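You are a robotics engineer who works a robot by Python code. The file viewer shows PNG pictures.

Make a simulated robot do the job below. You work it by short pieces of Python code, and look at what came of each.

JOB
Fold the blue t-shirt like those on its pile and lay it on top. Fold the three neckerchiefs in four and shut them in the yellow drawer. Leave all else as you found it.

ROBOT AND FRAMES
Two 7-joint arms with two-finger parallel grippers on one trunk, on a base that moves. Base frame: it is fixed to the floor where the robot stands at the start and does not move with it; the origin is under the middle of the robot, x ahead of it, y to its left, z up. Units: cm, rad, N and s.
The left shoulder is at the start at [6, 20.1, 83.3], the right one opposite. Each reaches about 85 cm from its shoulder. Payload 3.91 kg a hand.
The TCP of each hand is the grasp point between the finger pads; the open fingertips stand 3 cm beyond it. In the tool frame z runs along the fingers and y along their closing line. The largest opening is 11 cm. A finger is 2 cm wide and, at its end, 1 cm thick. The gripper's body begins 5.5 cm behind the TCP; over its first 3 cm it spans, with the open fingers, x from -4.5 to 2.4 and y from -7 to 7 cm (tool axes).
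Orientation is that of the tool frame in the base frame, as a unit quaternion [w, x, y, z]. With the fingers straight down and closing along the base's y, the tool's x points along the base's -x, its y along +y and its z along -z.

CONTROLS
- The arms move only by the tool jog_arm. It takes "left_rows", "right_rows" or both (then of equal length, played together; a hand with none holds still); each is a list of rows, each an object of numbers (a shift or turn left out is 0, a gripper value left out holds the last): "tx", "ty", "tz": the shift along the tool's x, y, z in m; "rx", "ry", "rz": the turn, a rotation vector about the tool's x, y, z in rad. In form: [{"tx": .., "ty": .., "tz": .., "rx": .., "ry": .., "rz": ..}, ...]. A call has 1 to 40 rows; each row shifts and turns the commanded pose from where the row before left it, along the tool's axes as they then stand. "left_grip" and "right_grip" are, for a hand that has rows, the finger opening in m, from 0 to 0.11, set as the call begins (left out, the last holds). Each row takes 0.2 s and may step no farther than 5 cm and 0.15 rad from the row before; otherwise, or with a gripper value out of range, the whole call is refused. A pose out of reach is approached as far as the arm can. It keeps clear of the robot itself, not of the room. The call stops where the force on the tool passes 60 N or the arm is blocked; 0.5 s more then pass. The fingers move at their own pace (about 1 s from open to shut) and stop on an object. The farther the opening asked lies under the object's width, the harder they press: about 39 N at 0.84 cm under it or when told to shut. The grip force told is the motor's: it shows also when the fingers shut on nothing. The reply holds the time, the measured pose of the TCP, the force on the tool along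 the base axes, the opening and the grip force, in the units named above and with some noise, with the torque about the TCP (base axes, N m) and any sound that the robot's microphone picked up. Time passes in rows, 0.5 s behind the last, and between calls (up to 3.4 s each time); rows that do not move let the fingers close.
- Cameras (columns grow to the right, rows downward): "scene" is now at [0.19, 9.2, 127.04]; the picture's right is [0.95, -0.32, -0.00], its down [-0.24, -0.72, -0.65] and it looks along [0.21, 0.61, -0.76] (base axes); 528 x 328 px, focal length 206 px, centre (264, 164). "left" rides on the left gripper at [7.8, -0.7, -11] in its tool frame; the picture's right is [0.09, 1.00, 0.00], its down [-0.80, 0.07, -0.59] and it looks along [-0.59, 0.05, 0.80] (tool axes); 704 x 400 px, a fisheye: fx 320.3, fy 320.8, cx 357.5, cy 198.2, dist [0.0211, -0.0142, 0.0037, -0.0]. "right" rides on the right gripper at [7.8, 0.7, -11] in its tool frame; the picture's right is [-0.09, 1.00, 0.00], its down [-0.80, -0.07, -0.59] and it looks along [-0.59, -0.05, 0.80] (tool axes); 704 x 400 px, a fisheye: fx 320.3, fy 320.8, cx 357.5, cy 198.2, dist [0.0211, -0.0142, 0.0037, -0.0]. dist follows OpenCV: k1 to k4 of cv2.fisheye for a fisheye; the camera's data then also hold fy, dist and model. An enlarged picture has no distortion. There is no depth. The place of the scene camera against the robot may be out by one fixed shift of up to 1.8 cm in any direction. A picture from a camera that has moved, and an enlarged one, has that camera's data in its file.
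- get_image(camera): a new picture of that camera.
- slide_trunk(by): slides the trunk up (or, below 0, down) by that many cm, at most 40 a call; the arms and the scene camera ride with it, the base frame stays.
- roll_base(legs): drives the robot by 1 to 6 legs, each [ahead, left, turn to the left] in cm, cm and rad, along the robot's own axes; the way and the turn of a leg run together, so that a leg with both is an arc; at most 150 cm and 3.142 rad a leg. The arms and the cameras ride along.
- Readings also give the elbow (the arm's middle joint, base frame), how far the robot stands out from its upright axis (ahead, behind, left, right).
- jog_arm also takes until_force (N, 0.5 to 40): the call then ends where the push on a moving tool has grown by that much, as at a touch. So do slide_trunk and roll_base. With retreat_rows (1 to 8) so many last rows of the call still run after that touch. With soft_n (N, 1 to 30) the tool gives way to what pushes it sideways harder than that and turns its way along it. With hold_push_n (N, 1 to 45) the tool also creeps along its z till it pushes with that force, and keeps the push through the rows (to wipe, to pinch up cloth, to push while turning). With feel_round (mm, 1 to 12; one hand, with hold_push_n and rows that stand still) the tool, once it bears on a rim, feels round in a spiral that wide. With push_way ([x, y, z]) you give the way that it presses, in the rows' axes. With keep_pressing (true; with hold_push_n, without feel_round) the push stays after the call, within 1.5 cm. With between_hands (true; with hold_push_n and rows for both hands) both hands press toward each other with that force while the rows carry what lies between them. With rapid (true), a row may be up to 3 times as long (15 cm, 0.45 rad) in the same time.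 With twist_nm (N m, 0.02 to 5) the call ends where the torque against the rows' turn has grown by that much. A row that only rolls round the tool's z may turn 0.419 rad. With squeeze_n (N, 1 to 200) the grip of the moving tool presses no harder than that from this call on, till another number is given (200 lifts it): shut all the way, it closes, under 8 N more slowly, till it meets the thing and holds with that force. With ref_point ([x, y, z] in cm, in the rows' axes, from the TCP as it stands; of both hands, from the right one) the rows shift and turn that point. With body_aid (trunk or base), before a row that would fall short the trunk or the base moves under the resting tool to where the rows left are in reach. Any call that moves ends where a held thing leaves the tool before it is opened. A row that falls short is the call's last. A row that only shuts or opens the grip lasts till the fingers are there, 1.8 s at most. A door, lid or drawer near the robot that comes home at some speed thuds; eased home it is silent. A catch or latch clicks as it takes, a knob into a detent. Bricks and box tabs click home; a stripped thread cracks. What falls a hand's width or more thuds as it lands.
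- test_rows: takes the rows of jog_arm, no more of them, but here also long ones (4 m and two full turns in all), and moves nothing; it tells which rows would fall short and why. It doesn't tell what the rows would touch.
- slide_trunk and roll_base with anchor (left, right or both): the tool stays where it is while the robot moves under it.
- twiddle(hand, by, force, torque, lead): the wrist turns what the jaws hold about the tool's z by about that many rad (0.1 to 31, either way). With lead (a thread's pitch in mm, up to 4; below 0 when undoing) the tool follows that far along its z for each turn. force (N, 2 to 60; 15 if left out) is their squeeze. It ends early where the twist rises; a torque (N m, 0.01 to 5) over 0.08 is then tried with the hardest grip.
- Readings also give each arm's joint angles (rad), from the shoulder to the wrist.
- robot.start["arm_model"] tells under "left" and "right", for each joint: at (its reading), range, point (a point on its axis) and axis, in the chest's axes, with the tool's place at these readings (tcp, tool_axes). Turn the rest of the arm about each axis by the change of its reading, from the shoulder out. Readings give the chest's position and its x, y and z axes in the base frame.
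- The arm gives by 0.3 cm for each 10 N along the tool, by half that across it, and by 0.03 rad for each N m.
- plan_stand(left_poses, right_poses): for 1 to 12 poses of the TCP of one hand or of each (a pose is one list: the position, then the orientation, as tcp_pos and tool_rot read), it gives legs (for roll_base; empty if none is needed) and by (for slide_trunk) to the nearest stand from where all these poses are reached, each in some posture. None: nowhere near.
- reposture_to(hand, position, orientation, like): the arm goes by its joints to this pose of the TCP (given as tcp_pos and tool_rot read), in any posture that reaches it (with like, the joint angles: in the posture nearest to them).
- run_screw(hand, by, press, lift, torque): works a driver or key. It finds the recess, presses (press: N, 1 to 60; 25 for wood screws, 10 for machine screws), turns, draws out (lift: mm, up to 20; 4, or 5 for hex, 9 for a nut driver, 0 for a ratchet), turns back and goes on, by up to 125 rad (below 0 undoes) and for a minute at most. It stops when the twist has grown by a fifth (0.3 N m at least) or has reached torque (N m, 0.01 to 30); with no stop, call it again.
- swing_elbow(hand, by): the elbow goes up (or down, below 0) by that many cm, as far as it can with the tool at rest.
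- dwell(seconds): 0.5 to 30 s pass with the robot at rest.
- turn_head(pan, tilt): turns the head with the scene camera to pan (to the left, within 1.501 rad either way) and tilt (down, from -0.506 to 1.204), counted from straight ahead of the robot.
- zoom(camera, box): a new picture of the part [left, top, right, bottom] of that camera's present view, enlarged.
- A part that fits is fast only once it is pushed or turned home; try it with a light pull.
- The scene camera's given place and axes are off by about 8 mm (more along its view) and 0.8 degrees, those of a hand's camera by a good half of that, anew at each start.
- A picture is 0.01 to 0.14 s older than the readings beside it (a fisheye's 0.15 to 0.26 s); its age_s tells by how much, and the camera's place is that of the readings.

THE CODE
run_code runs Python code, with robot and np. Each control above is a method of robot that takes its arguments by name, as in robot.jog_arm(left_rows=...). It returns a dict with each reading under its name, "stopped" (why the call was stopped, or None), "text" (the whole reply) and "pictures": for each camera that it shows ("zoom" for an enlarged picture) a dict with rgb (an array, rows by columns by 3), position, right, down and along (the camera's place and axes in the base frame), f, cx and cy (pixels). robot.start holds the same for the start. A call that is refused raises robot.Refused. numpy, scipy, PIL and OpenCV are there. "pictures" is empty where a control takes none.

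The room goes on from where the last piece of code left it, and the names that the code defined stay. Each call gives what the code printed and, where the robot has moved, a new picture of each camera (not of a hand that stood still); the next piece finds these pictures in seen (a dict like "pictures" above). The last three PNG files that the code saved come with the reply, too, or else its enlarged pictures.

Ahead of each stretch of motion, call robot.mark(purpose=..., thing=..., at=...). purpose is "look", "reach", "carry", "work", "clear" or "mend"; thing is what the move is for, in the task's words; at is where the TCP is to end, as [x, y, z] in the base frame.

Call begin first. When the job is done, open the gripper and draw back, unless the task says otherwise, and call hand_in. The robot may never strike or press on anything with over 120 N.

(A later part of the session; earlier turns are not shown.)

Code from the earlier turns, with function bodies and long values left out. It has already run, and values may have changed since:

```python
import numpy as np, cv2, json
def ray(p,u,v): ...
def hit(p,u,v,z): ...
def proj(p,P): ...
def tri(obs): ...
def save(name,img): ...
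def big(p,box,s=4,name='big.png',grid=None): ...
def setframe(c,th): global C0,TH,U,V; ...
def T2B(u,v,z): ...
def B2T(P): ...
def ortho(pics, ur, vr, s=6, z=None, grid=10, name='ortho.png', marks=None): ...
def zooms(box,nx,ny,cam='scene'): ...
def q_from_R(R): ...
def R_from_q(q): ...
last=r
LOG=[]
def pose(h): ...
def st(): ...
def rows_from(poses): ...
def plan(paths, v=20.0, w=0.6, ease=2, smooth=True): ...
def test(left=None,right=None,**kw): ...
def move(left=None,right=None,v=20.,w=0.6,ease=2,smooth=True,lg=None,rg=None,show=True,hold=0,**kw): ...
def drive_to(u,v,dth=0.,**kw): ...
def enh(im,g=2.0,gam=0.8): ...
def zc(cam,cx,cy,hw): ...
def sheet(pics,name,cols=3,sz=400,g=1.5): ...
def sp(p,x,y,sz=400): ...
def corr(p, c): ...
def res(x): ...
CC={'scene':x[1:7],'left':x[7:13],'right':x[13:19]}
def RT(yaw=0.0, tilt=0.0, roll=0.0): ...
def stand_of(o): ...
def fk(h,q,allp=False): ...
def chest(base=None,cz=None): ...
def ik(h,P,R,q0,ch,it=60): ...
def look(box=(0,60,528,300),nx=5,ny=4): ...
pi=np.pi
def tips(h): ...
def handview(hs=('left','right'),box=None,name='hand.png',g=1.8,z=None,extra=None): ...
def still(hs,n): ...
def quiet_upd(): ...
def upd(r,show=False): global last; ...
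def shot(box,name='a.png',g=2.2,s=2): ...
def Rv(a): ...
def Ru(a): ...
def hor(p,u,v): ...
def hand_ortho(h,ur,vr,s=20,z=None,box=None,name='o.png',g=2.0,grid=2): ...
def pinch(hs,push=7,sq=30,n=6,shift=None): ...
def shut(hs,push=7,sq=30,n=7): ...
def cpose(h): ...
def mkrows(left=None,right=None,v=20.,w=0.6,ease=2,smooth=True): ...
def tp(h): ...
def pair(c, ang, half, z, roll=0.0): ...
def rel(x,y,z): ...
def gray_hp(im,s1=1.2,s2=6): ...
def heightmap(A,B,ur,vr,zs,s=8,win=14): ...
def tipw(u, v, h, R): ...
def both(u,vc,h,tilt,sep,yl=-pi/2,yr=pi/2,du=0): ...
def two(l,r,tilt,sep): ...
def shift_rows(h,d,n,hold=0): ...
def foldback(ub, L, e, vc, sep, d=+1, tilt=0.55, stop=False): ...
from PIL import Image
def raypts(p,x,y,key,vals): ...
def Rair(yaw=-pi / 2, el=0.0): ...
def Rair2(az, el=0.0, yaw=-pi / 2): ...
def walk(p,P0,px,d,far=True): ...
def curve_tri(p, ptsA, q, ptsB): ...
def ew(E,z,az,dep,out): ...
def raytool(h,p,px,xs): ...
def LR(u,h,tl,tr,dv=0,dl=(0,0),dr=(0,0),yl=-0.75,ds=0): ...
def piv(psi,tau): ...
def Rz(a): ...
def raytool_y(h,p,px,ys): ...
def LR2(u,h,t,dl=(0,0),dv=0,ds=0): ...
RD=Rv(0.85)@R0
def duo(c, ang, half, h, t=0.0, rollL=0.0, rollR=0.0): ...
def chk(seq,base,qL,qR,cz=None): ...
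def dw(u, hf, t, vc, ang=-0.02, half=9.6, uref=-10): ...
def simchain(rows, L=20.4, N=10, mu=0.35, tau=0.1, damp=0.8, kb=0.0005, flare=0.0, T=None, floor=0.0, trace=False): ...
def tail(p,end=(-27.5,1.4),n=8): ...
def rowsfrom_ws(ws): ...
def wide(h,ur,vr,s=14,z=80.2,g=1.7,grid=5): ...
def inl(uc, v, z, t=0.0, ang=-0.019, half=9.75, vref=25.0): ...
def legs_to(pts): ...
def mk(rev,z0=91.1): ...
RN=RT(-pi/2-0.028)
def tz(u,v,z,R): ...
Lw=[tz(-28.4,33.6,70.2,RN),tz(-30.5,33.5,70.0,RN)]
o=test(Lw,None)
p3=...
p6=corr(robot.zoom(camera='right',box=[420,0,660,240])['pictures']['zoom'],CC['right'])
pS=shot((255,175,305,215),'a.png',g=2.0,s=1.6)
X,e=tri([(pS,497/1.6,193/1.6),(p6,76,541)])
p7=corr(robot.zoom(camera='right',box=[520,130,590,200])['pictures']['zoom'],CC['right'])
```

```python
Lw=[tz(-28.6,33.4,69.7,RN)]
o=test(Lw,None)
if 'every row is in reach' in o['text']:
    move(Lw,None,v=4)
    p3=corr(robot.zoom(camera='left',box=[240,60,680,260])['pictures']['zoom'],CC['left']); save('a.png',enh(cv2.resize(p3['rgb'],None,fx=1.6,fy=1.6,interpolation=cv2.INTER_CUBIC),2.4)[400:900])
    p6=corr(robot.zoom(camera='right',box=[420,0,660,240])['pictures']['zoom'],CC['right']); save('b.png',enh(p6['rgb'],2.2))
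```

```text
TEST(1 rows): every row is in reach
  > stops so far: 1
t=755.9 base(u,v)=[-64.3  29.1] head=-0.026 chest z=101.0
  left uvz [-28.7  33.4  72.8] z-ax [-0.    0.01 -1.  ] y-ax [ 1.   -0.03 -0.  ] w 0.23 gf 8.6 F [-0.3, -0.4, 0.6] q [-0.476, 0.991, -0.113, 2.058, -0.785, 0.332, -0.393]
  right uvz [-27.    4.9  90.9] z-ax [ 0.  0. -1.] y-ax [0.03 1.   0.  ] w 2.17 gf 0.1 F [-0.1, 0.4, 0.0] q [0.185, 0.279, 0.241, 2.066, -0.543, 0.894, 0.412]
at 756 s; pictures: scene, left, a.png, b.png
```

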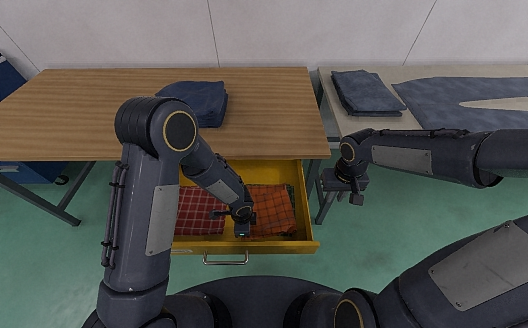

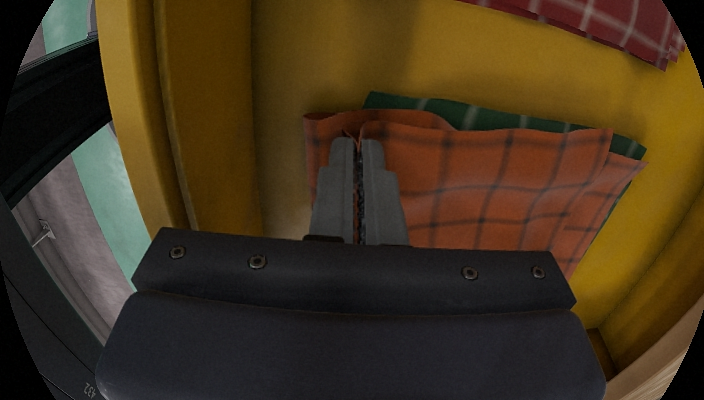

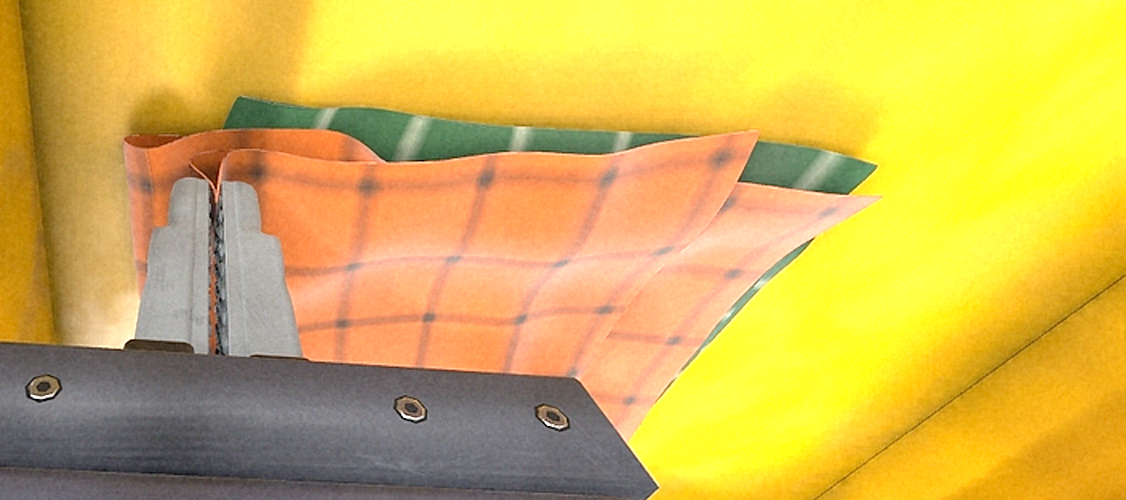

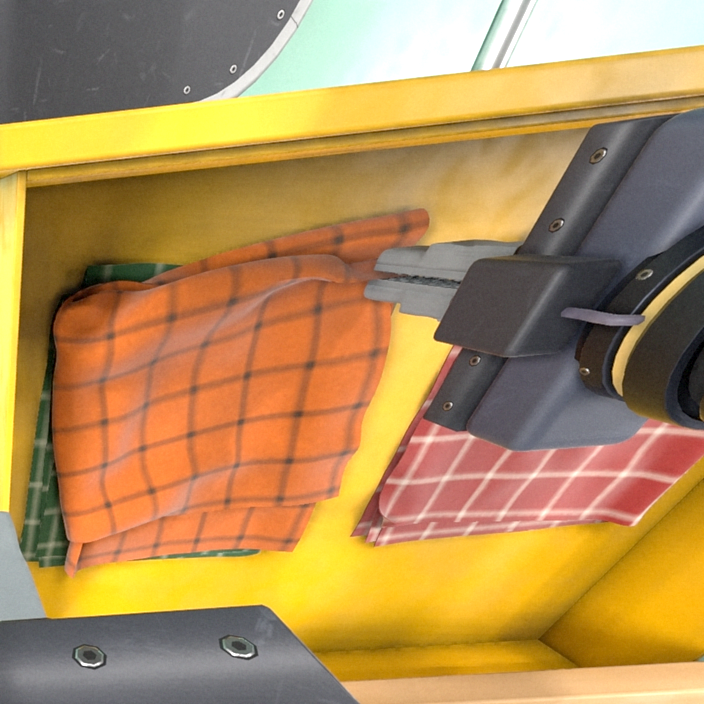

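```python
robot.mark(purpose='clear',thing='orange neckerchief',at=[float(x) for x in tz(-27,35,82,RN)[0]])
P=[(-28.6,33.4,69.75),(-28.3,33.4,69.75),(-27.9,33.4,69.75),(-27.6,33.4,69.8),(-27.5,33.4,70.2),(-27.5,33.4,71.6),(-27.4,33.6,74.2),(-27.2,34.2,77.5),(-27,34.8,80.3),(-27,35,81.8)]
rw={'left_rows':rows_from([cpose('left')]+[tz(*s,RN) for s in P])}
o=robot.test_rows(**rw); print(o['text'])
if 'every row is in reach' in o['text']:
    upd(robot.jog_arm(**rw,left_grip=0.04,squeeze_n=200),show=True)
    p3=corr(robot.zoom(camera='left',box=[260,20,620,240])['pictures']['zoom'],CC['left']); 
    p6=corr(robot.zoom(camera='right',box=[420,0,660,240])['pictures']['zoom'],CC['right']); save('b.png',np.hstack([enh(p3['rgb'],2.2),enh(p6['rgb'],2.2)]))
    pS=shot((215,160,325,260),'a.png',g=2.0,s=1.8)
```

```text
every row is in reach
  > stops so far: 1
t=758.3 base(u,v)=[-64.3  29.1] head=-0.026 chest z=101.1
  left uvz [-27.   35.1  84.9] z-ax [ 0. -0. -1.] y-ax [ 1.   -0.03  0.  ] w 4.03 gf 0.2 F [0.2, -0.4, 0.2] q [-0.318, 0.625, 0.129, 2.058, -0.623, 0.712, -0.618]
  right uvz [-27.   5.  91.] z-ax [ 0.  0. -1.] y-ax [0.03 1.   0.  ] w 2.17 gf 0.0 F [-0.1, 0.4, 0.1] q [0.185, 0.281, 0.241, 2.066, -0.545, 0.894, 0.412]
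at 758 s; pictures: scene, left, b.png, a.png
```

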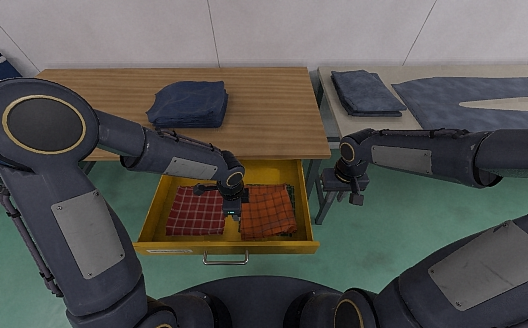

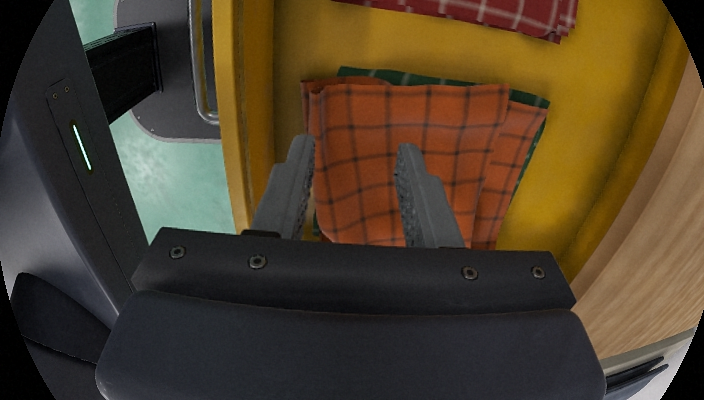

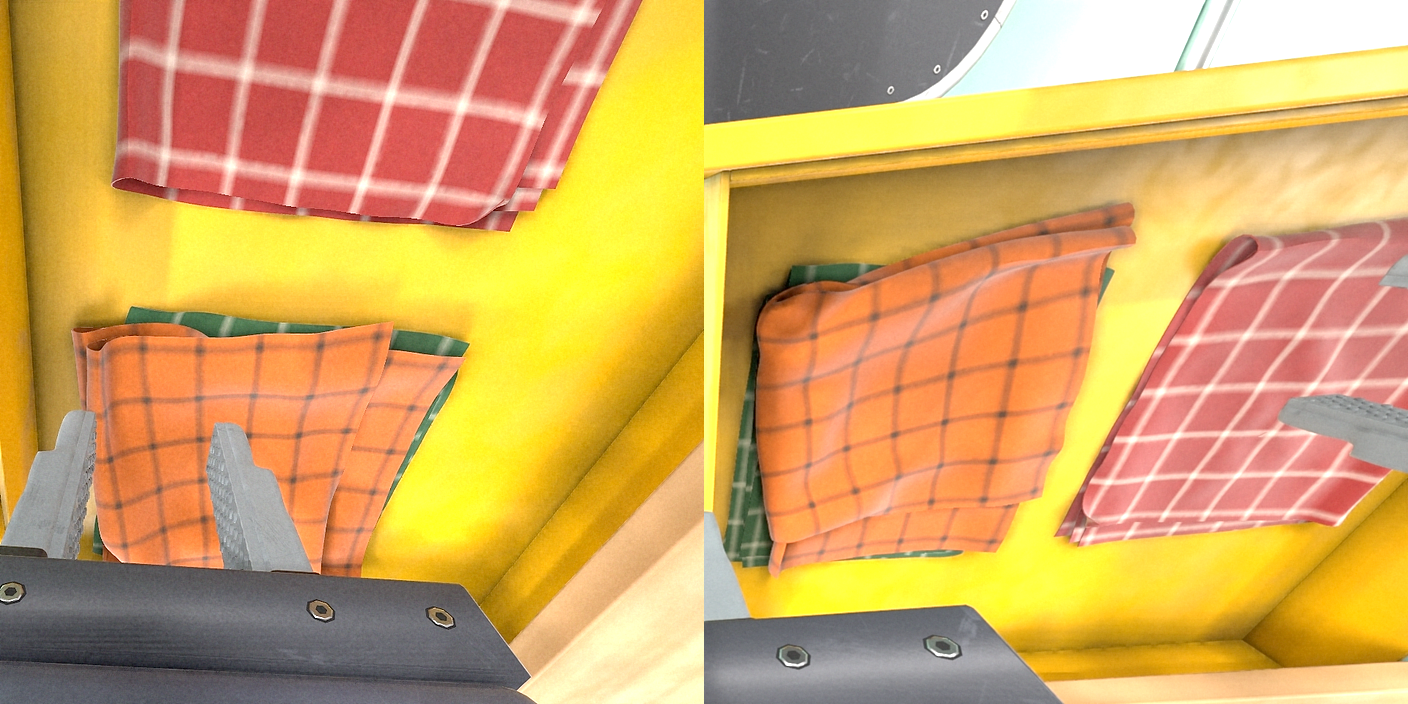

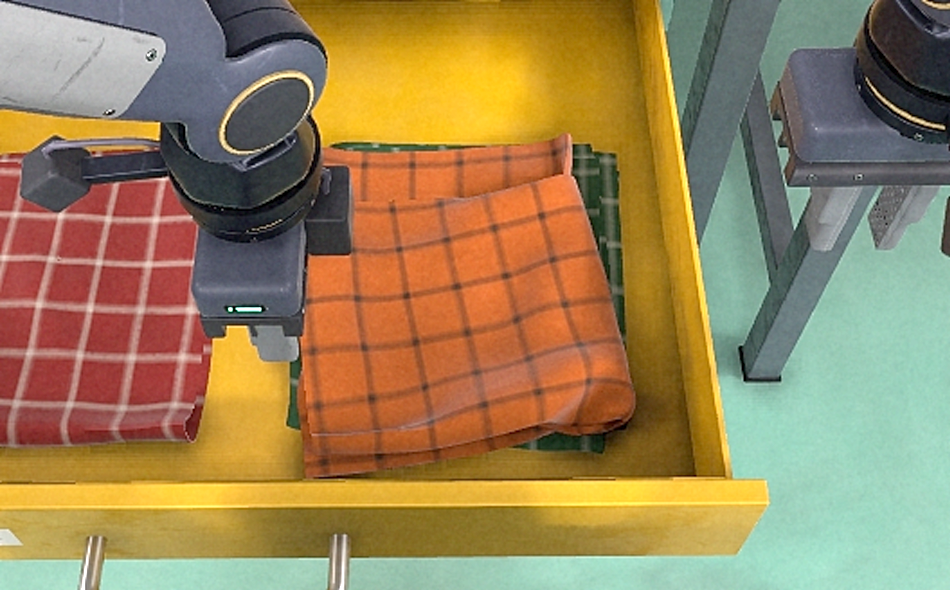

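```python
for k,(a,b) in dict(outer=((392,322),(1040,498)),inner=((464,356),(997,552)),toptip=((88,347),(1136,240)),lowtip=((73,330),(1133,211)),greenfar=((469,343),(961,552)),greennear=((131,307),(1114,270))).items():
    X,e=tri([(p3,a[0],a[1]),(p6,b[0]-704,b[1])]); print(k,B2T(X).round(2),np.round(e,2))
for k,(a,b) in dict(foldfar=((568,134),(776,577)),foldnear=((612,425),(790,293)),bump=((600,378),(772,330))).items():
    X,e=tri([(pS,a[0]/1.8,a[1]/1.8),(p6,b[0]-704,b[1])]); print(k,B2T(X).round(2),np.round(e,2))
zs=look((230,172,310,250),3,3)
o=ortho(zs,(-36,-2),(8,44),s=22,z=69.5,name='o2.png',grid=5); im=enh(np.array(Image.open('o2.png')),1.8); save('o2.png',im)
```

```text
outer [-13.49  36.94  69.69] [0.02 0.02]
inner [-8.63 35.37 69.86] [0.02 0.02]
toptip [-30.47  34.67  70.37] [0.12 0.12]
lowtip [-31.62  35.13  68.84] [0.01 0.01]
greenfar [-6.23 35.21 66.42] [0.01 0.01]
greennear [-28.42  36.41  67.86] [0.12 0.12]
foldfar [-9.2  16.74 70.93] [0.19 0.19]
foldnear [-29.86  16.1   69.19] [0.05 0.05]
bump [-26.91  15.99  67.64] [0.68 0.68]
at 758 s; pictures: o2.png
```

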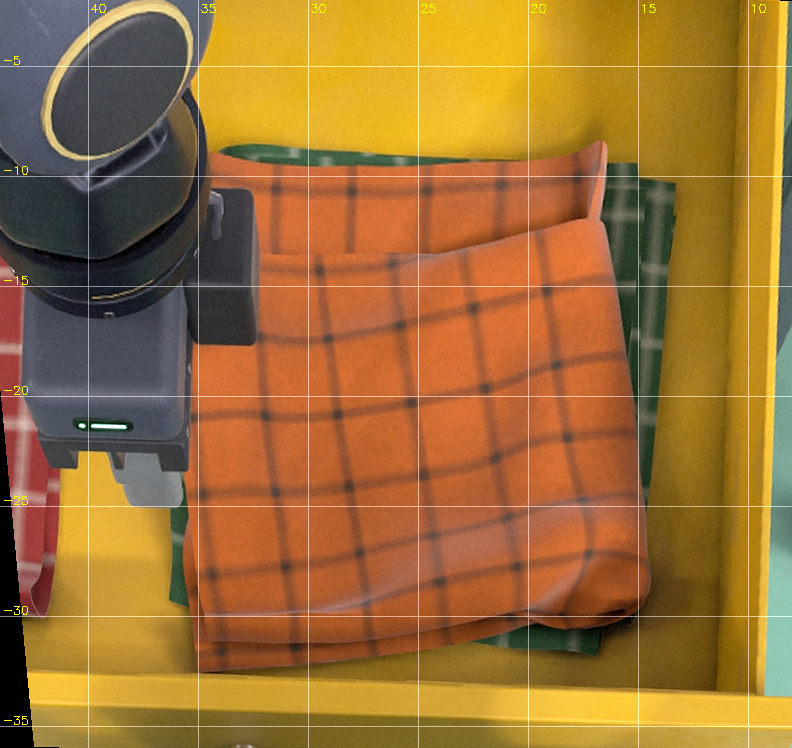

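```python
Lw=[tz(-21,32.6,75,RN),tz(-18.4,31.5,70.2,RN),tz(-17.8,31.2,68.55,RN)]
Lw2=[tz(-15.4,29.6,68.55,RN)]
o=test(Lw+Lw2,None)
if 'every row is in reach' in o['text']:
    robot.mark(purpose='mend',thing='orange neckerchief',at=[float(x) for x in Lw2[0][0]])
    move(Lw,None,v=11,lg=0)
    if last['left_wrist_force'][2]<1.2:
        move(Lw2,None,v=4)
    p3=corr(robot.zoom(camera='left',box=[150,20,600,240])['pictures']['zoom'],CC['left']); 
    p6=corr(robot.zoom(camera='right',box=[420,0,660,240])['pictures']['zoom'],CC['right']); save('b.png',np.hstack([enh(p3['rgb'],2.2),enh(p6['rgb'],2.2)]))
```

```text
TEST(5 rows): every row is in reach
  > stops so far: 1
t=760.8 base(u,v)=[-64.3  29.1] head=-0.026 chest z=101.1
  left uvz [-17.8  31.2  71.5] z-ax [ 0. -0. -1.] y-ax [ 1.   -0.03  0.  ] w 0.0 gf 28.5 F [0.1, -0.6, 1.4] q [-0.272, 1.119, 0.047, 1.644, -0.703, 0.604, -0.648]
  right uvz [-27.    4.9  91. ] z-ax [ 0.  0. -1.] y-ax [0.03 1.   0.  ] w 2.17 gf 0.1 F [-0.1, 0.5, -0.1] q [0.185, 0.279, 0.241, 2.068, -0.545, 0.892, 0.412]
at 761 s; pictures: scene, left, b.png
```

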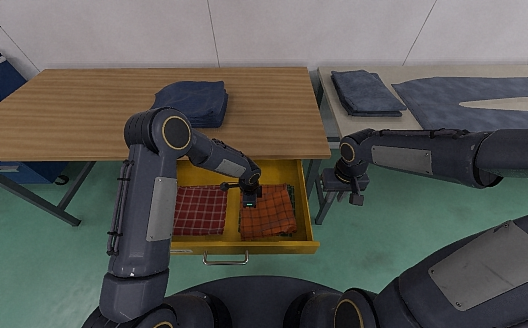

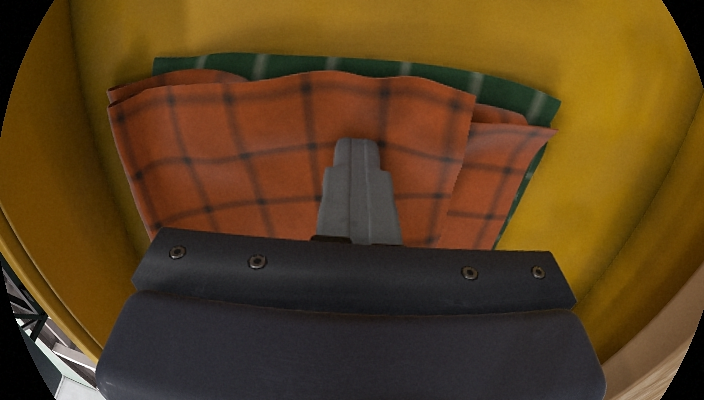

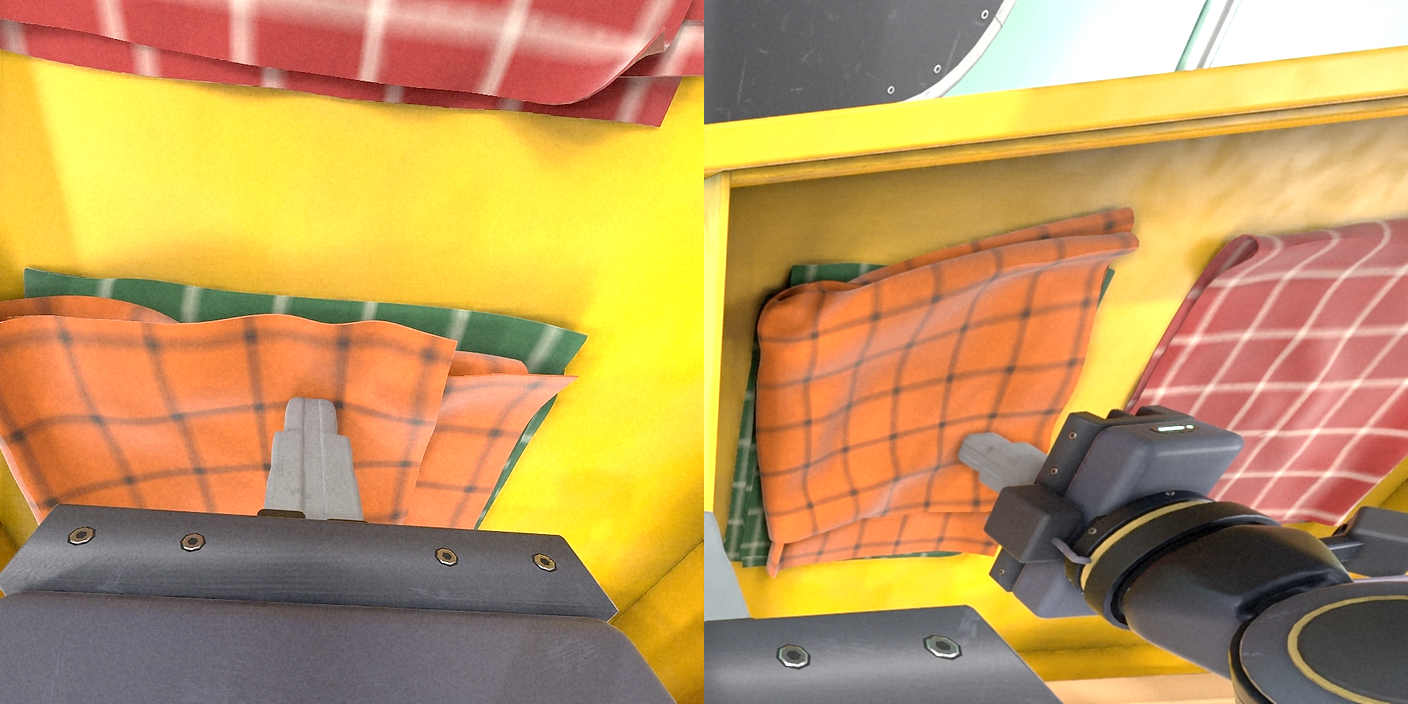

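```python
Lw=[tz(-17.75,31.15,69.0,RN),tz(-15.8,29.9,68.9,RN),tz(-15.3,29.7,70.3,RN),tz(-16.5,31,75,RN),tz(-22,35,82,RN)]
o=test(Lw,None)
if 'every row is in reach' in o['text']:
    pts=[(-17.75,31.15,68.95),(-17.2,30.8,68.95),(-16.5,30.35,68.92),(-15.8,29.9,68.9),(-15.4,29.7,69.3),(-15.3,29.7,70.6),(-15.8,30.3,73.2),(-17.4,31.8,76.6),(-19.8,33.6,79.6),(-21.6,34.8,81.5),(-22,35,82)]
    upd(robot.jog_arm(left_rows=rows_from([cpose('left')]+[tz(*s,RN) for s in pts])),show=True)
    p3=corr(robot.zoom(camera='left',box=[200,20,560,240])['pictures']['zoom'],CC['left']); 
    p6=corr(robot.zoom(camera='right',box=[420,0,660,240])['pictures']['zoom'],CC['right']); save('b.png',np.hstack([enh(p3['rgb'],2.2),enh(p6['rgb'],2.2)]))
    pS=shot((215,160,325,260),'a.png',g=2.0,s=1.8)
```

```text
TEST(5 rows): every row is in reach
  > stops so far: 1
t=763.5 base(u,v)=[-64.3  29.1] head=-0.026 chest z=101.1
  left uvz [-22.  35.  85.] z-ax [ 0.  0. -1.] y-ax [ 1.   -0.02  0.  ] w 0.0 gf 28.5 F [0.3, -0.3, 0.2] q [-0.257, 0.696, 0.147, 1.887, -0.604, 0.796, -0.709]
  right uvz [-27.   5.  91.] z-ax [ 0.  0. -1.] y-ax [0.03 1.   0.  ] w 2.17 gf 0.0 F [-0.1, 0.6, 0.2] q [0.185, 0.281, 0.241, 2.066, -0.545, 0.894, 0.412]
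at 764 s; pictures: scene, left, b.png, a.png
```

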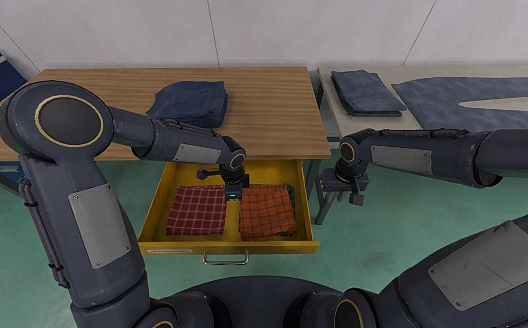

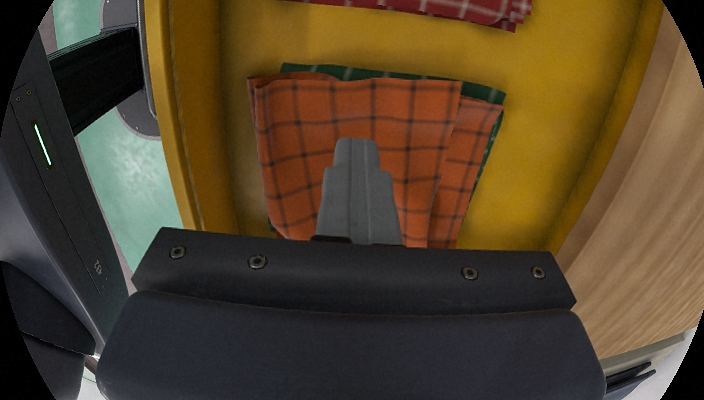

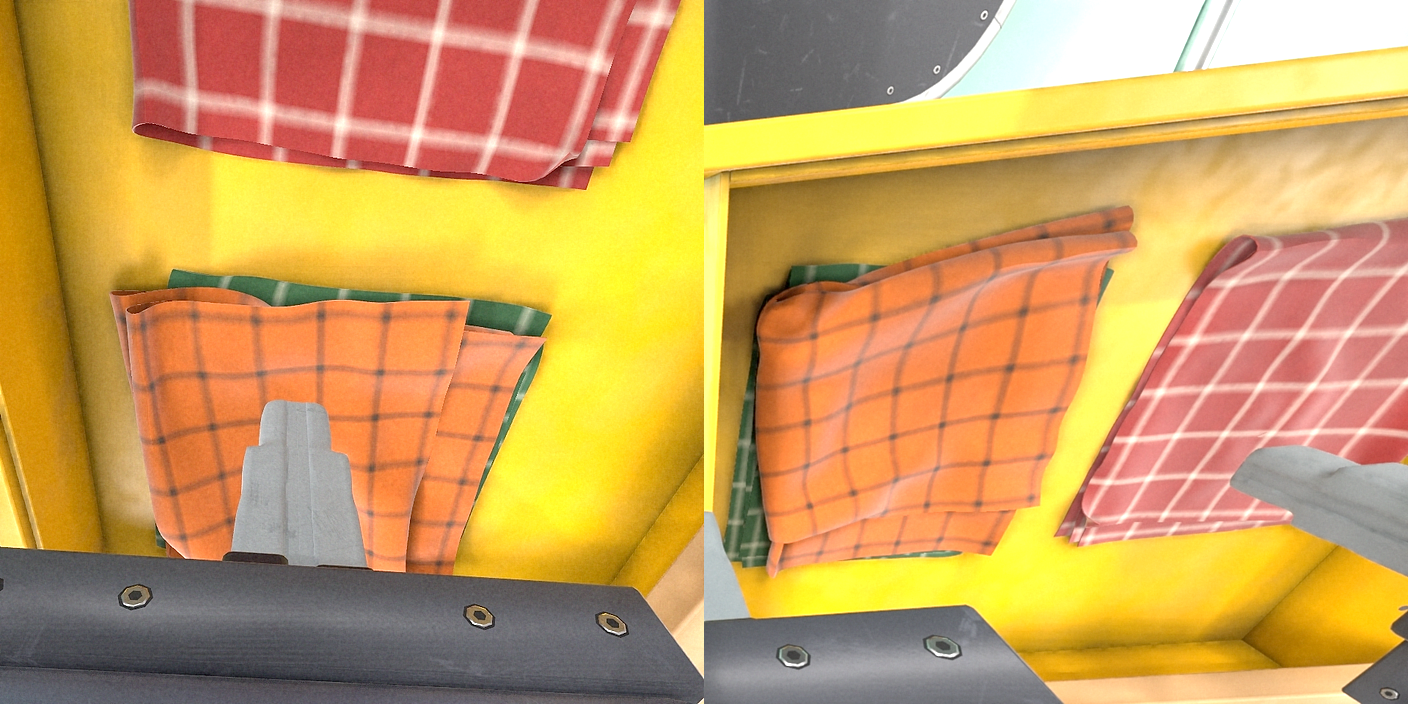

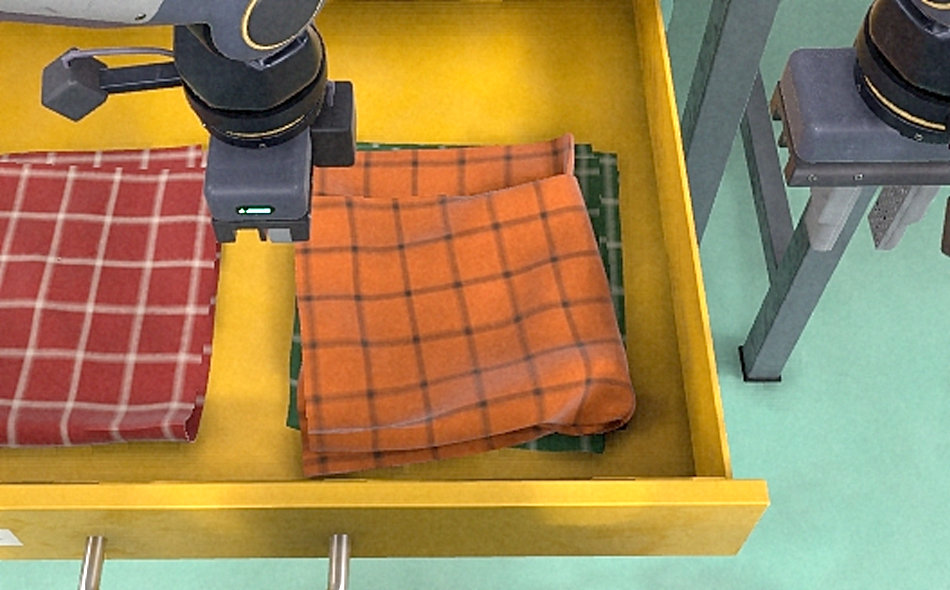

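```python
for k,(a,b) in dict(outer=((470,300),(1038,507)),inner=((545,337),(992,556))).items():
    X,e=tri([(p3,a[0],a[1]),(p6,b[0]-704,b[1])]); print(k,B2T(X).round(2),np.round(e,2))
RD2=Rz(-0.028)@RD
for bu in (-84,-87):
    du=-64.3-bu
    Lw=[(T2B(-45.2+du,39.6-0.026*du,76.6),RD2),(T2B(-40.7+du,39.6-0.026*du,72.6),RD2),(T2B(-22+du,39.1-0.026*du,72.6),RD2),(T2B(-4.5+du,38.6-0.026*du,72.6),RD2),(T2B(-13+du,38.8-0.026*du,80),RD2)]
    print(bu); test(Lw,None)
    q=np.array(last['left_joint angles'])
    for P_,R_ in Lw:
        q,e1,a1=ik('left',P_,R_,q,chest()); print('  ',round(e1,2),q.round(2))
pH=corr(robot.zoom(camera='left',box=[90,0,250,160])['pictures']['zoom'],CC['left']); save('b.png',enh(pH['rgb'],2.2))
pS=shot((190,235,270,285),'a.png',g=2.0,s=1.5)
```

```text
outer [-13.08  36.59  70.23] [0.07 0.07]
inner [-8.45 34.95 70.  ] [0.1 0.1]
-84
TEST(26 rows): every row is in reach
   0.0 [-1.4   1.74 -0.92  2.46 -0.04 -0.9  -0.21]
   0.01 [-1.27  1.84 -0.95  2.27 -0.03 -0.88 -0.22]
   0.02 [-0.86  1.72 -1.15  1.67 -0.42 -0.57 -0.14]
   0.02 [-0.13  1.49 -0.19  0.79 -1.36  0.19 -0.26]
   0.01 [-0.68  1.44 -1.04  1.37 -0.97 -0.31  0.1 ]
-87
TEST(26 rows): every row is in reach
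   0.0 [-1.32  1.71 -0.98  2.38 -0.11 -0.86 -0.24]
   0.01 [-1.19  1.81 -1.    2.19 -0.09 -0.84 -0.24]
   0.0 [-0.78  1.67 -1.12  1.56 -0.48 -0.49 -0.15]
   0.02 [-0.03  1.6   0.09  0.51 -1.17  0.33 -0.74]
   0.02 [-0.55  1.37 -0.85  1.22 -1.2  -0.16  0.16]
at 764 s; pictures: scene, b.png, a.png
```

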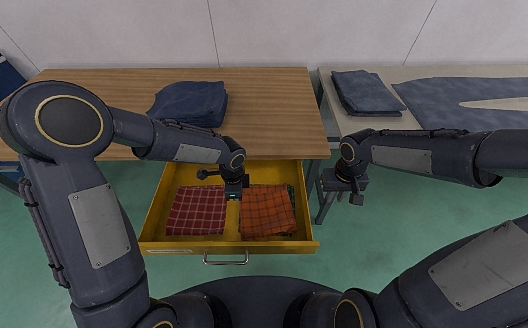

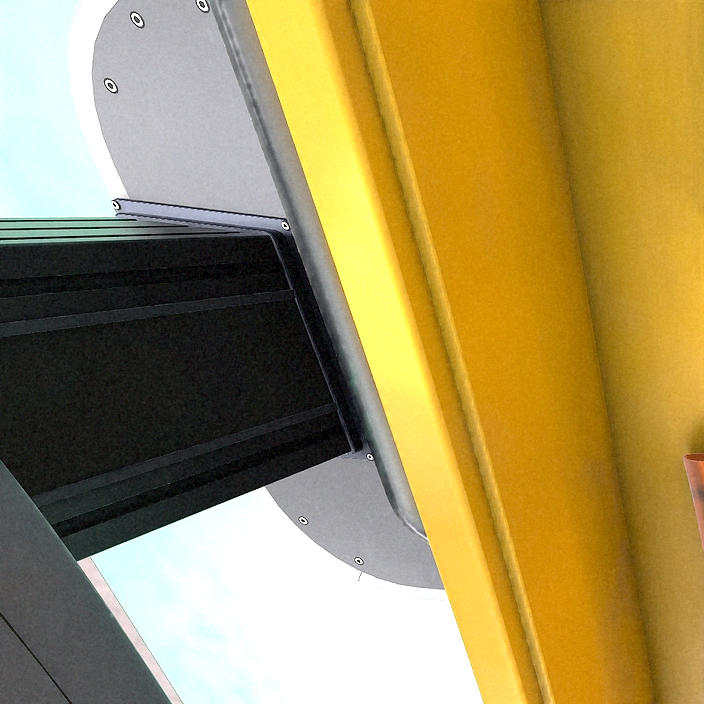

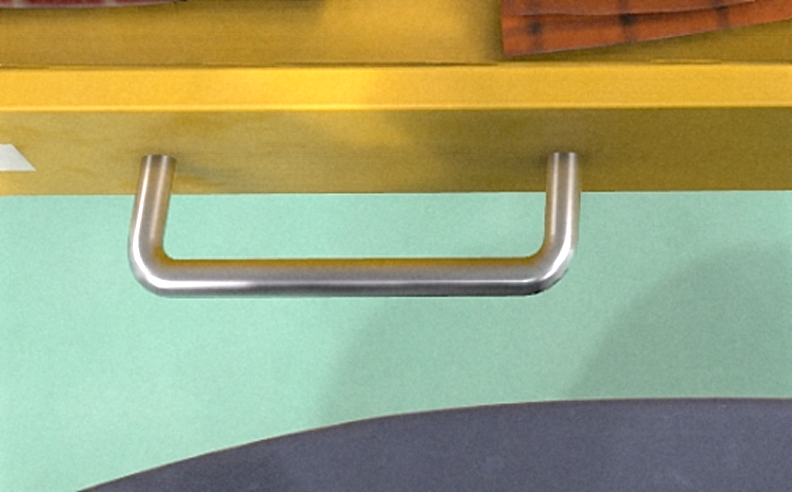

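```python
for l in LOG:
    if 570<l['clock']<604:
        x,y,t=l['robot x, y, heading']; b=B2T([x,y,0]); p=B2T(l['left_tcp_pos'])
        print(round(l['clock'],1),'base',b[:2].round(1),'cz',round(l['chest position'][2],1),'tcp',p.round(1),'ahead',round(p[0]-b[0],1),'w',l['left_width'],'F',l['left_wrist_force'],'q',l['left_joint angles'])
for tilt,yaw in ((0.25,0),(0.4,0),(0.5,-pi/2),(0.85,-pi/2),(1.2,-pi/2)):
    for bv in (29,):
        print(tilt,yaw); q=np.array(last['left_joint angles']); Rr=Rv(tilt)@RT(yaw)
        for ah in (40,48,56,64,72,78):
            q,e1,a1=ik('left',T2B(-64.3+ah,39,72.6),Rr,q,chest()); print('  ',ah,round(e1,2),q.round(2))
```

```text
574.2 base [-30.   24.5] cz 113.2 tcp [ 6.1 40.7 83.8] ahead 36.1 w 0.2 F [-0.2, -0.6, 1.1] q [0.251, 0.92, 0.281, 2.264, -2.018, 0.607, 0.321]
575.8 base [-30.   24.5] cz 113.2 tcp [ 6.6 40.6 84.1] ahead 36.7 w 5.5 F [-0.2, 0.2, 0.3] q [0.218, 0.904, 0.272, 2.117, -1.389, 0.578, -0.262]
578.9 base [-30.   24.5] cz 113.2 tcp [-0.1 41.  95.1] ahead 30.0 w 5.5 F [-0.3, -0.1, 0.0] q [0.22, 0.475, 0.44, 2.382, -1.004, 0.66, -0.466]
581.1 base [-62.4  21.6] cz 113.2 tcp [-32.4  38.2  95. ] ahead 30.0 w 5.5 F [0.3, 0.0, 0.1] q [0.218, 0.476, 0.438, 2.381, -1.005, 0.66, -0.466]
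584.4 base [-62.4  21.6] cz 113.2 tcp [-11.4  39.   77.9] ahead 51.0 w 3.6 F [-1.6, -1.4, -0.7] q [-0.663, 1.684, -0.869, 1.943, -0.016, -0.913, -0.747]
588.2 base [-62.4  21.6] cz 113.2 tcp [-4.8 39.  72.6] ahead 57.7 w 2.8 F [-1.5, -1.4, -0.8] q [-0.524, 1.78, -0.883, 1.604, -0.023, -0.74, -0.756]
589.7 base [-62.4  21.6] cz 113.2 tcp [-4.7 39.  72.6] ahead 57.7 w 1.18 F [1.2, 0.1, 0.4] q [-0.525, 1.784, -0.885, 1.604, -0.016, -0.745, -0.759]
592.9 base [-62.4  21.6] cz 113.2 tcp [-22.7  39.3  72.6] ahead 39.8 w 1.18 F [2.2, 2.4, -0.4] q [-0.682, 1.932, -0.677, 2.089, 0.271, -1.234, -0.805]
598.3 base [-81.4  22.1] cz 113.2 tcp [-40.7  39.6  72.6] ahead 40.7 w 1.18 F [-0.5, 0.1, -1.1] q [-0.677, 1.934, -0.684, 2.079, 0.274, -1.232, -0.805]
599.3 base [-81.4  22.1] cz 113.2 tcp [-40.7  39.6  72.6] ahead 40.7 w 2.98 F [-1.4, -1.6, -1.0] q [-0.677, 1.93, -0.684, 2.079, 0.272, -1.229, -0.806]
603.7 base [-81.4  22.1] cz 113.2 tcp [-19.   30.1  99.9] ahead 62.4 w 2.98 F [0.1, 0.1, 0.2] q [-0.066, 1.073, 0.37, 0.983, -0.691, 1.293, -2.588]
0.25 0
   40 0.0 [-0.67  1.05 -0.53  2.15 -0.31 -0.1   0.71]
   48 0.0 [-0.49  1.04 -0.42  1.88 -0.39  0.12  0.66]
   56 0.03 [-0.32  1.09 -0.29  1.57 -0.42  0.33  0.58]
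   64 0.0 [-0.2   1.21 -0.18  1.2  -0.41  0.56  0.46]
   72 0.01 [-0.11  1.43 -0.09  0.67 -0.37  0.86  0.31]
   78 11.09 [-0.06  1.9  -0.04  0.06 -0.33  1.4   0.08]
0.4 0
   40 0.0 [-0.81  1.15 -0.63  2.23 -0.19 -0.34  0.72]
   48 0.0 [-0.64  1.12 -0.58  1.97 -0.31 -0.13  0.7 ]
   56 0.0 [-0.46  1.13 -0.46  1.68 -0.4   0.08  0.66]
   64 0.0 [-0.28  1.2  -0.3   1.34 -0.44  0.31  0.57]
   72 0.0 [-0.15  1.36 -0.16  0.88 -0.43  0.58  0.42]
   78 0.01 [-0.08  1.65 -0.06  0.22 -0.39  0.92  0.23]
0.5 -1.5707963267948966
   40 0.0 [-1.13  1.49 -0.93  2.27 -0.56 -0.63 -0.15]
   48 0.0 [-0.94  1.4  -0.94  2.03 -0.78 -0.46 -0.09]
   56 0.0 [-0.7   1.29 -0.79  1.74 -1.11 -0.23  0.05]
   64 0.0 [-0.17  1.16 -0.12  1.41 -1.26  0.3  -0.3 ]
   72 0.01 [-0.    1.33  0.16  1.   -1.08  0.54 -0.75]
   78 0.01 [ 0.01  1.54  0.33  0.51 -0.97  0.74 -1.09]
0.85 -1.5707963267948966
   40 0.0 [-1.37  1.86 -0.86  2.35  0.06 -0.86 -0.2 ]
   48 0.0 [-1.18  1.81 -1.03  2.14 -0.13 -0.78 -0.19]
   56 0.0 [-1.    1.75 -1.12  1.89 -0.29 -0.66 -0.17]
   64 0.0 [-0.81  1.69 -1.13  1.6  -0.45 -0.5  -0.13]
   72 0.0 [-0.59  1.61 -1.03  1.24 -0.71 -0.29 -0.05]
   78 0.01 [-0.28  1.5  -0.54  0.9  -1.21  0.04 -0.06]
1.2 -1.5707963267948966
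   40 0.02 [-1.45  2.03 -0.63  2.28  0.76 -1.01 -0.47]
   48 0.02 [-1.26  2.03 -0.89  2.11  0.54 -0.92 -0.45]
   56 0.0 [-1.08  2.01 -1.07  1.9   0.39 -0.82 -0.44]
   64 0.02 [-0.89  1.97 -1.2   1.63  0.29 -0.69 -0.46]
   72 0.02 [-0.7   1.94 -1.29  1.31  0.23 -0.53 -0.48]
   78 0.01 [-0.53  1.92 -1.35  1.01  0.2  -0.37 -0.51]
at 764 s; pictures: none, as the robot has not moved
```

```python
robot.mark(purpose='reach',thing='yellow drawer handle',at=[float(x) for x in T2B(-41.8,39.5,72.8)])
drive_to(-81.5,31.5,-0.026)
pH=corr(robot.zoom(camera='left',box=[240,0,480,220])['pictures']['zoom'],CC['left']); save('b.png',enh(pH['rgb'],2.2))
pS=shot((190,190,290,252),'a.png',g=2.0,s=1.5)
```

```text
leg [-17.297   2.001  -0.   ]
  > stops so far: 1
t=765.1 base(u,v)=[-81.4  31.6] head=-0.032 chest z=101.1
  left uvz [-39.2  37.4  84.9] z-ax [-0.  0. -1.] y-ax [ 1.   -0.02 -0.  ] w 0.0 gf 28.0 F [0.1, -0.6, -0.1] q [-0.255, 0.698, 0.147, 1.883, -0.602, 0.799, -0.712]
  right uvz [-44.1   7.4  90.9] z-ax [ 0.  0. -1.] y-ax [0.03 1.   0.  ] w 2.17 gf 0.1 F [0.1, 0.5, 0.2] q [0.185, 0.283, 0.241, 2.065, -0.545, 0.894, 0.412]
at 765 s; pictures: scene, right, left, b.png, a.png
```

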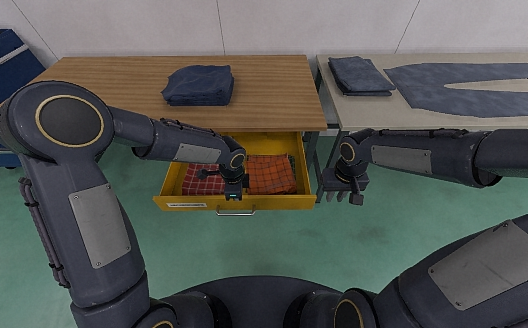

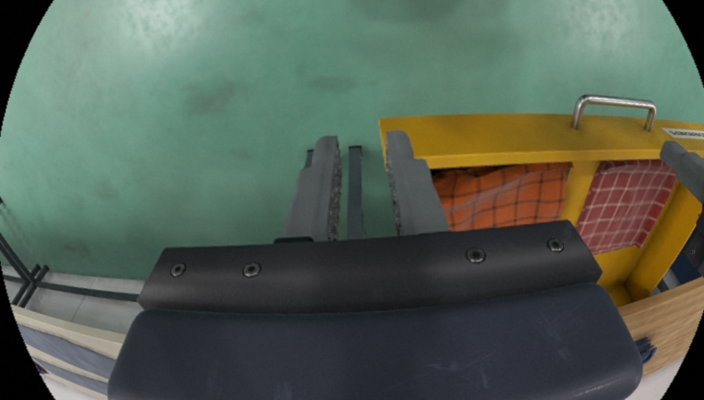

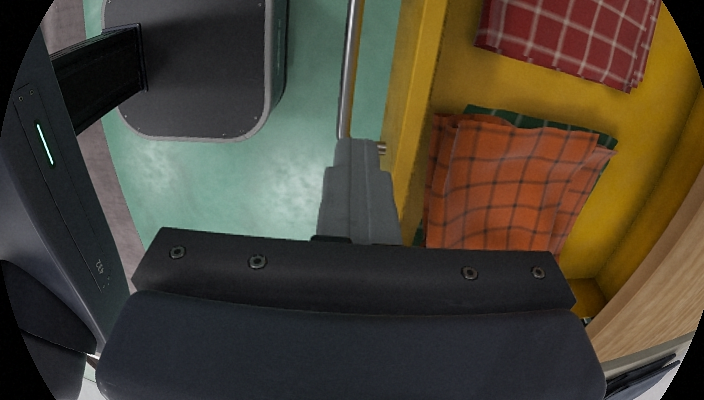

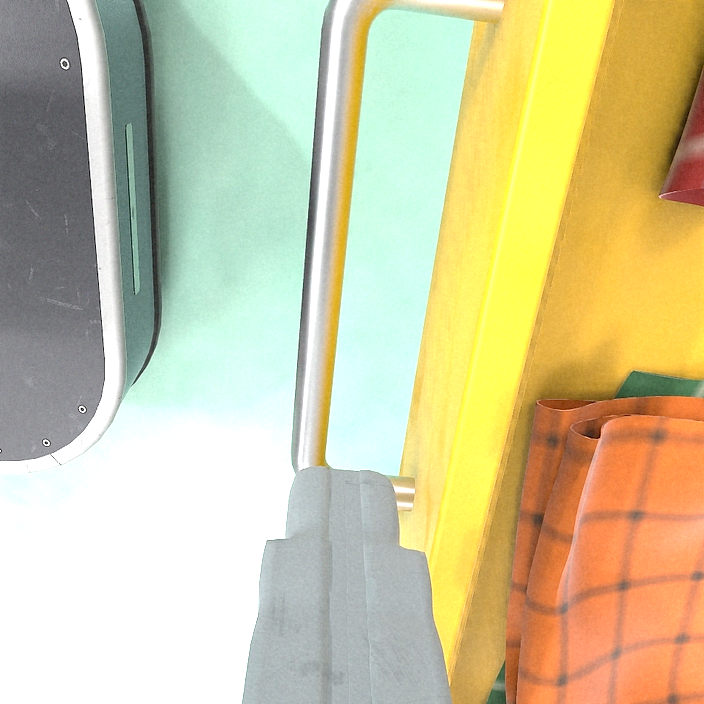

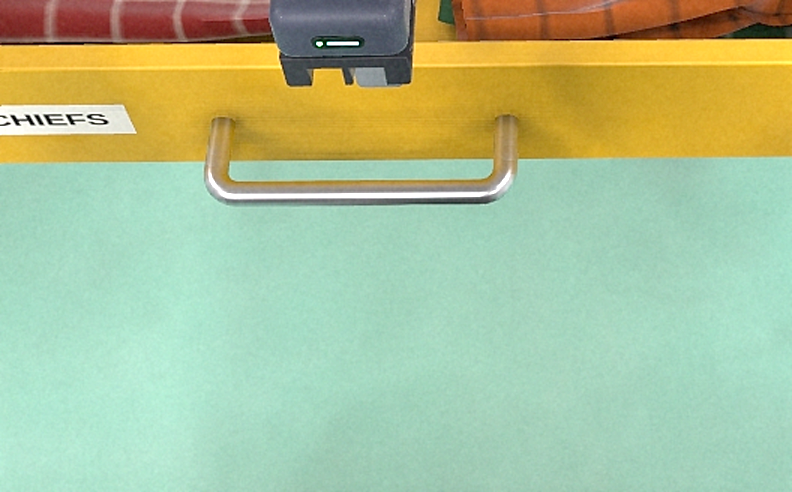

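```python
print([raypts(pH,x,y,'z',[71])[0] for x,y in ((341,60),(312,440),(503,10),(413,494))])
X,e=tri([(pH,503,10),(pS,222/1.5,120/1.5)]); print(B2T(X).round(2),e)
X,e=tri([(pH,413,494),(pS,507/1.5,119/1.5)]); print(B2T(X).round(2),e)
print('table edge',raypts(corr(seen['left'],CC['left']),650,232,'z',[77,80]))
```

```text
[array([-39.6,  44.9,  71. ]), array([-39.8,  34.3,  71. ]), array([-35.6,  46.2,  71. ]), array([-36.1,  32.5,  71. ])]
[-35.69  46.54  70.72] [np.float64(0.3630462554284496), np.float64(0.3630462554284592)]
[-36.31  32.63  70.94] [np.float64(0.208046770448755), np.float64(0.20804677044876113)]
table edge [array([-4.7, 29. , 77. ]), array([-10.2,  31.6,  80. ])]
at 765 s; pictures: none, as the robot has not moved
```

```python
ang=-0.03
def hp(s,t,dz=0.):
    # s: bar travel from open; t: tilt
    R=Rz(ang)@Rv(t)@RT(-pi/2); z=R[:,2]; y=R[:,1]*np.sign(R[:,1]@U)
    bar=T2B(-39.7+s*np.cos(ang),39.5+s*np.sin(ang),70.9+dz)
    return (bar-1.8*z-1.6*y,R)
Lw=[hp(-0.9,0.03,5),hp(-0.8,0.05,0.6),hp(-0.3,0.05,0)]
Lp=[hp(s,0.05+0.5*(s/36)**1.3) for s in (1,4,10,16,22,28,33.5)]
o=test(Lw+Lp+[hp(37,0.55)],None)
if 'every row is in reach' in o['text']:
    r=move(Lw,None,v=11)
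    if not r['stopped'] and abs(last['left_wrist_force'][2])<3:
        robot.mark(purpose='work',thing='yellow drawer',at=[float(x) for x in hp(36,0.55)[0]])
        r=move(Lp,None,v=9,ease=3)
    pS=shot((170,100,340,220),'a.png',g=2.0,s=1.7)
```

```text
TEST(13 rows): every row is in reach
  > stops so far: 1
t=767.3 base(u,v)=[-81.4  31.6] head=-0.032 chest z=101.1
  left uvz [-41.8  39.5  72.7] z-ax [ 0.05  0.   -1.  ] y-ax [ 1.   -0.03  0.05] w 0.0 gf 27.9 F [0.0, -0.5, 0.1] q [-0.339, 0.958, -0.12, 2.014, -0.878, 0.332, -0.457]
  right uvz [-44.3   7.4  91. ] z-ax [ 0. -0. -1.] y-ax [ 0.03  1.   -0.  ] w 2.17 gf 0.0 F [0.0, 0.4, -0.2] q [0.185, 0.279, 0.241, 2.068, -0.545, 0.894, 0.412]
  > stops so far: 1
t=772.0 base(u,v)=[-81.4  31.6] head=-0.032 chest z=101.1
  left uvz [-8.5 38.6 71.8] z-ax [ 0.48 -0.02 -0.88] y-ax [ 0.88 -0.02  0.48] w 0.0 gf 28.1 F [-4.5, -2.9, 0.4] q [-0.099, 1.388, 0.031, 0.897, -0.857, 0.511, -0.871]
  right uvz [-44.3   7.4  91. ] z-ax [ 0.  0. -1.] y-ax [0.03 1.   0.  ] w 2.17 gf 0.0 F [-0.1, 0.5, 0.2] q [0.185, 0.279, 0.241, 2.068, -0.545, 0.892, 0.412]
at 772 s; pictures: scene, left, a.png
```

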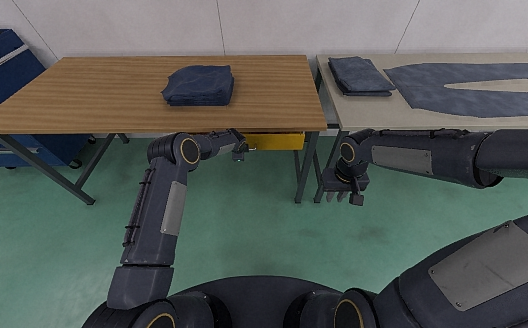

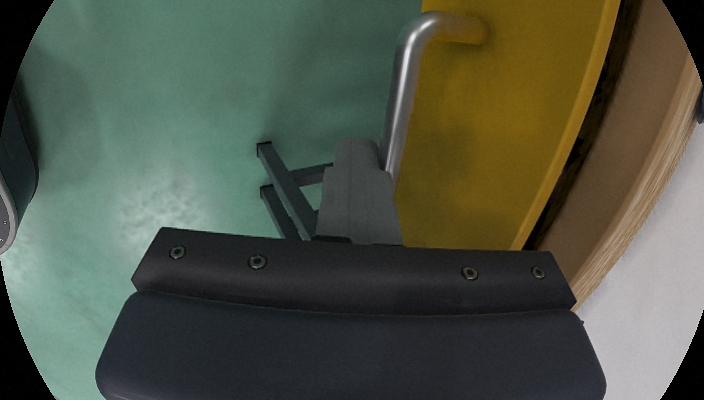

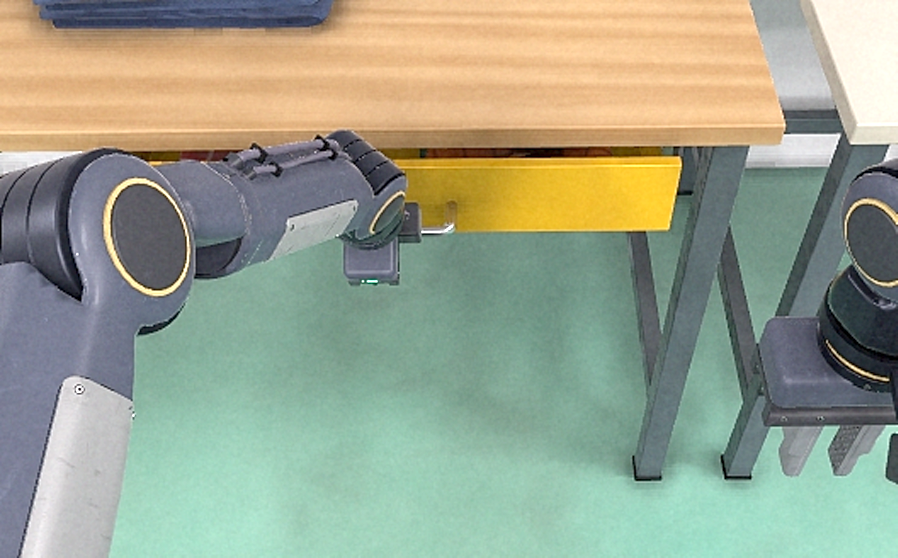

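```python
d=(U*np.cos(ang)+V*np.sin(ang))*3.6
r=upd(robot.jog_arm(left_rows=shift_rows('left',d,14),until_force=8),show=True)
print(r['text'][:1200])
```

```text
STOPPED: stopped in row 13 (left hand): the force on the tool changed by as much as was asked; the commanded pose now lies on the row's line, as far along as the tool got
  > stops so far: 1
  > stopped in row 13 (left hand): the force on the tool changed by as much as was asked; the commanded pose now lies on the row's line, as far along as the tool got
t=775.1 base(u,v)=[-81.4  31.6] head=-0.032 chest z=101.1
  left uvz [-5.7 38.6 71.7] z-ax [ 0.48 -0.02 -0.88] y-ax [ 0.88 -0.02  0.48] w 0.0 gf 28.0 F [-1.1, -1.5, -1.4] q [-0.075, 1.48, 0.101, 0.686, -0.819, 0.611, -1.002]
  right uvz [-44.2   7.4  91. ] z-ax [ 0. -0. -1.] y-ax [ 0.03  1.   -0.  ] w 2.17 gf 0.0 F [-0.1, 0.8, 0.1] q [0.185, 0.278, 0.241, 2.07, -0.545, 0.892, 0.412]
clock: 775.1
left_tcp_pos: [36.66, 71.63, 71.72]
left_tool_rot: [0.152, 0.583, 0.773, 0.198]
left_wrist_force: [-1.1, -1.5, -1.4]
left_ft_torque: [0.21, -0.15, 0.08]
left_width: 0.0
left_grip_force: 28.0
left_joint angles: [-0.075, 1.48, 0.101, 0.686, -0.819, 0.611, -1.002]
left_elbow: [-0.4, 71.2, 104.8]
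right_tcp_pos: [9.36, 30.33, 90.95]
right_tool_rot: [0.001, -0.138, 0.99, 0.0]
right_wrist_force: [-0.1, 0.8, 0.1]
right_ft_torque: [-0.12, -0.01, 0.0]
right_width: 2.17
right_grip_force: 0.0
right_joint angles: [0.185, 0.278, 0.241, 2.07, -0.545, 0.892, 0.412]
right_elbow: [-9.8, 14.8, 131.0]
left joints allow a turn about the tool's z of: [2.094, -4.538]
trunk travel left (down, up): [-45.5, 13.5]
robot x, y, heading: [-33.4, 42.16, 0.274]
stands out: [78.0, 29.0, 29.0, 40.0]
chest position: [-33.04, 42.32, 101.08]
chest axes: [[0.962, 0.273, -0.0025], [-0.273, 0.962, 0.0005], [0.0025, 0.0002, 1.0]]
head pan, tilt: [0.002, 0.901]
stops so far: 1
stopped in row 13 (left hand): the force on the tool changed by as much as was asked; the commanded pose now lies on the row's line, as far along as the tool got
at 775 s; pictures: scene, left
```

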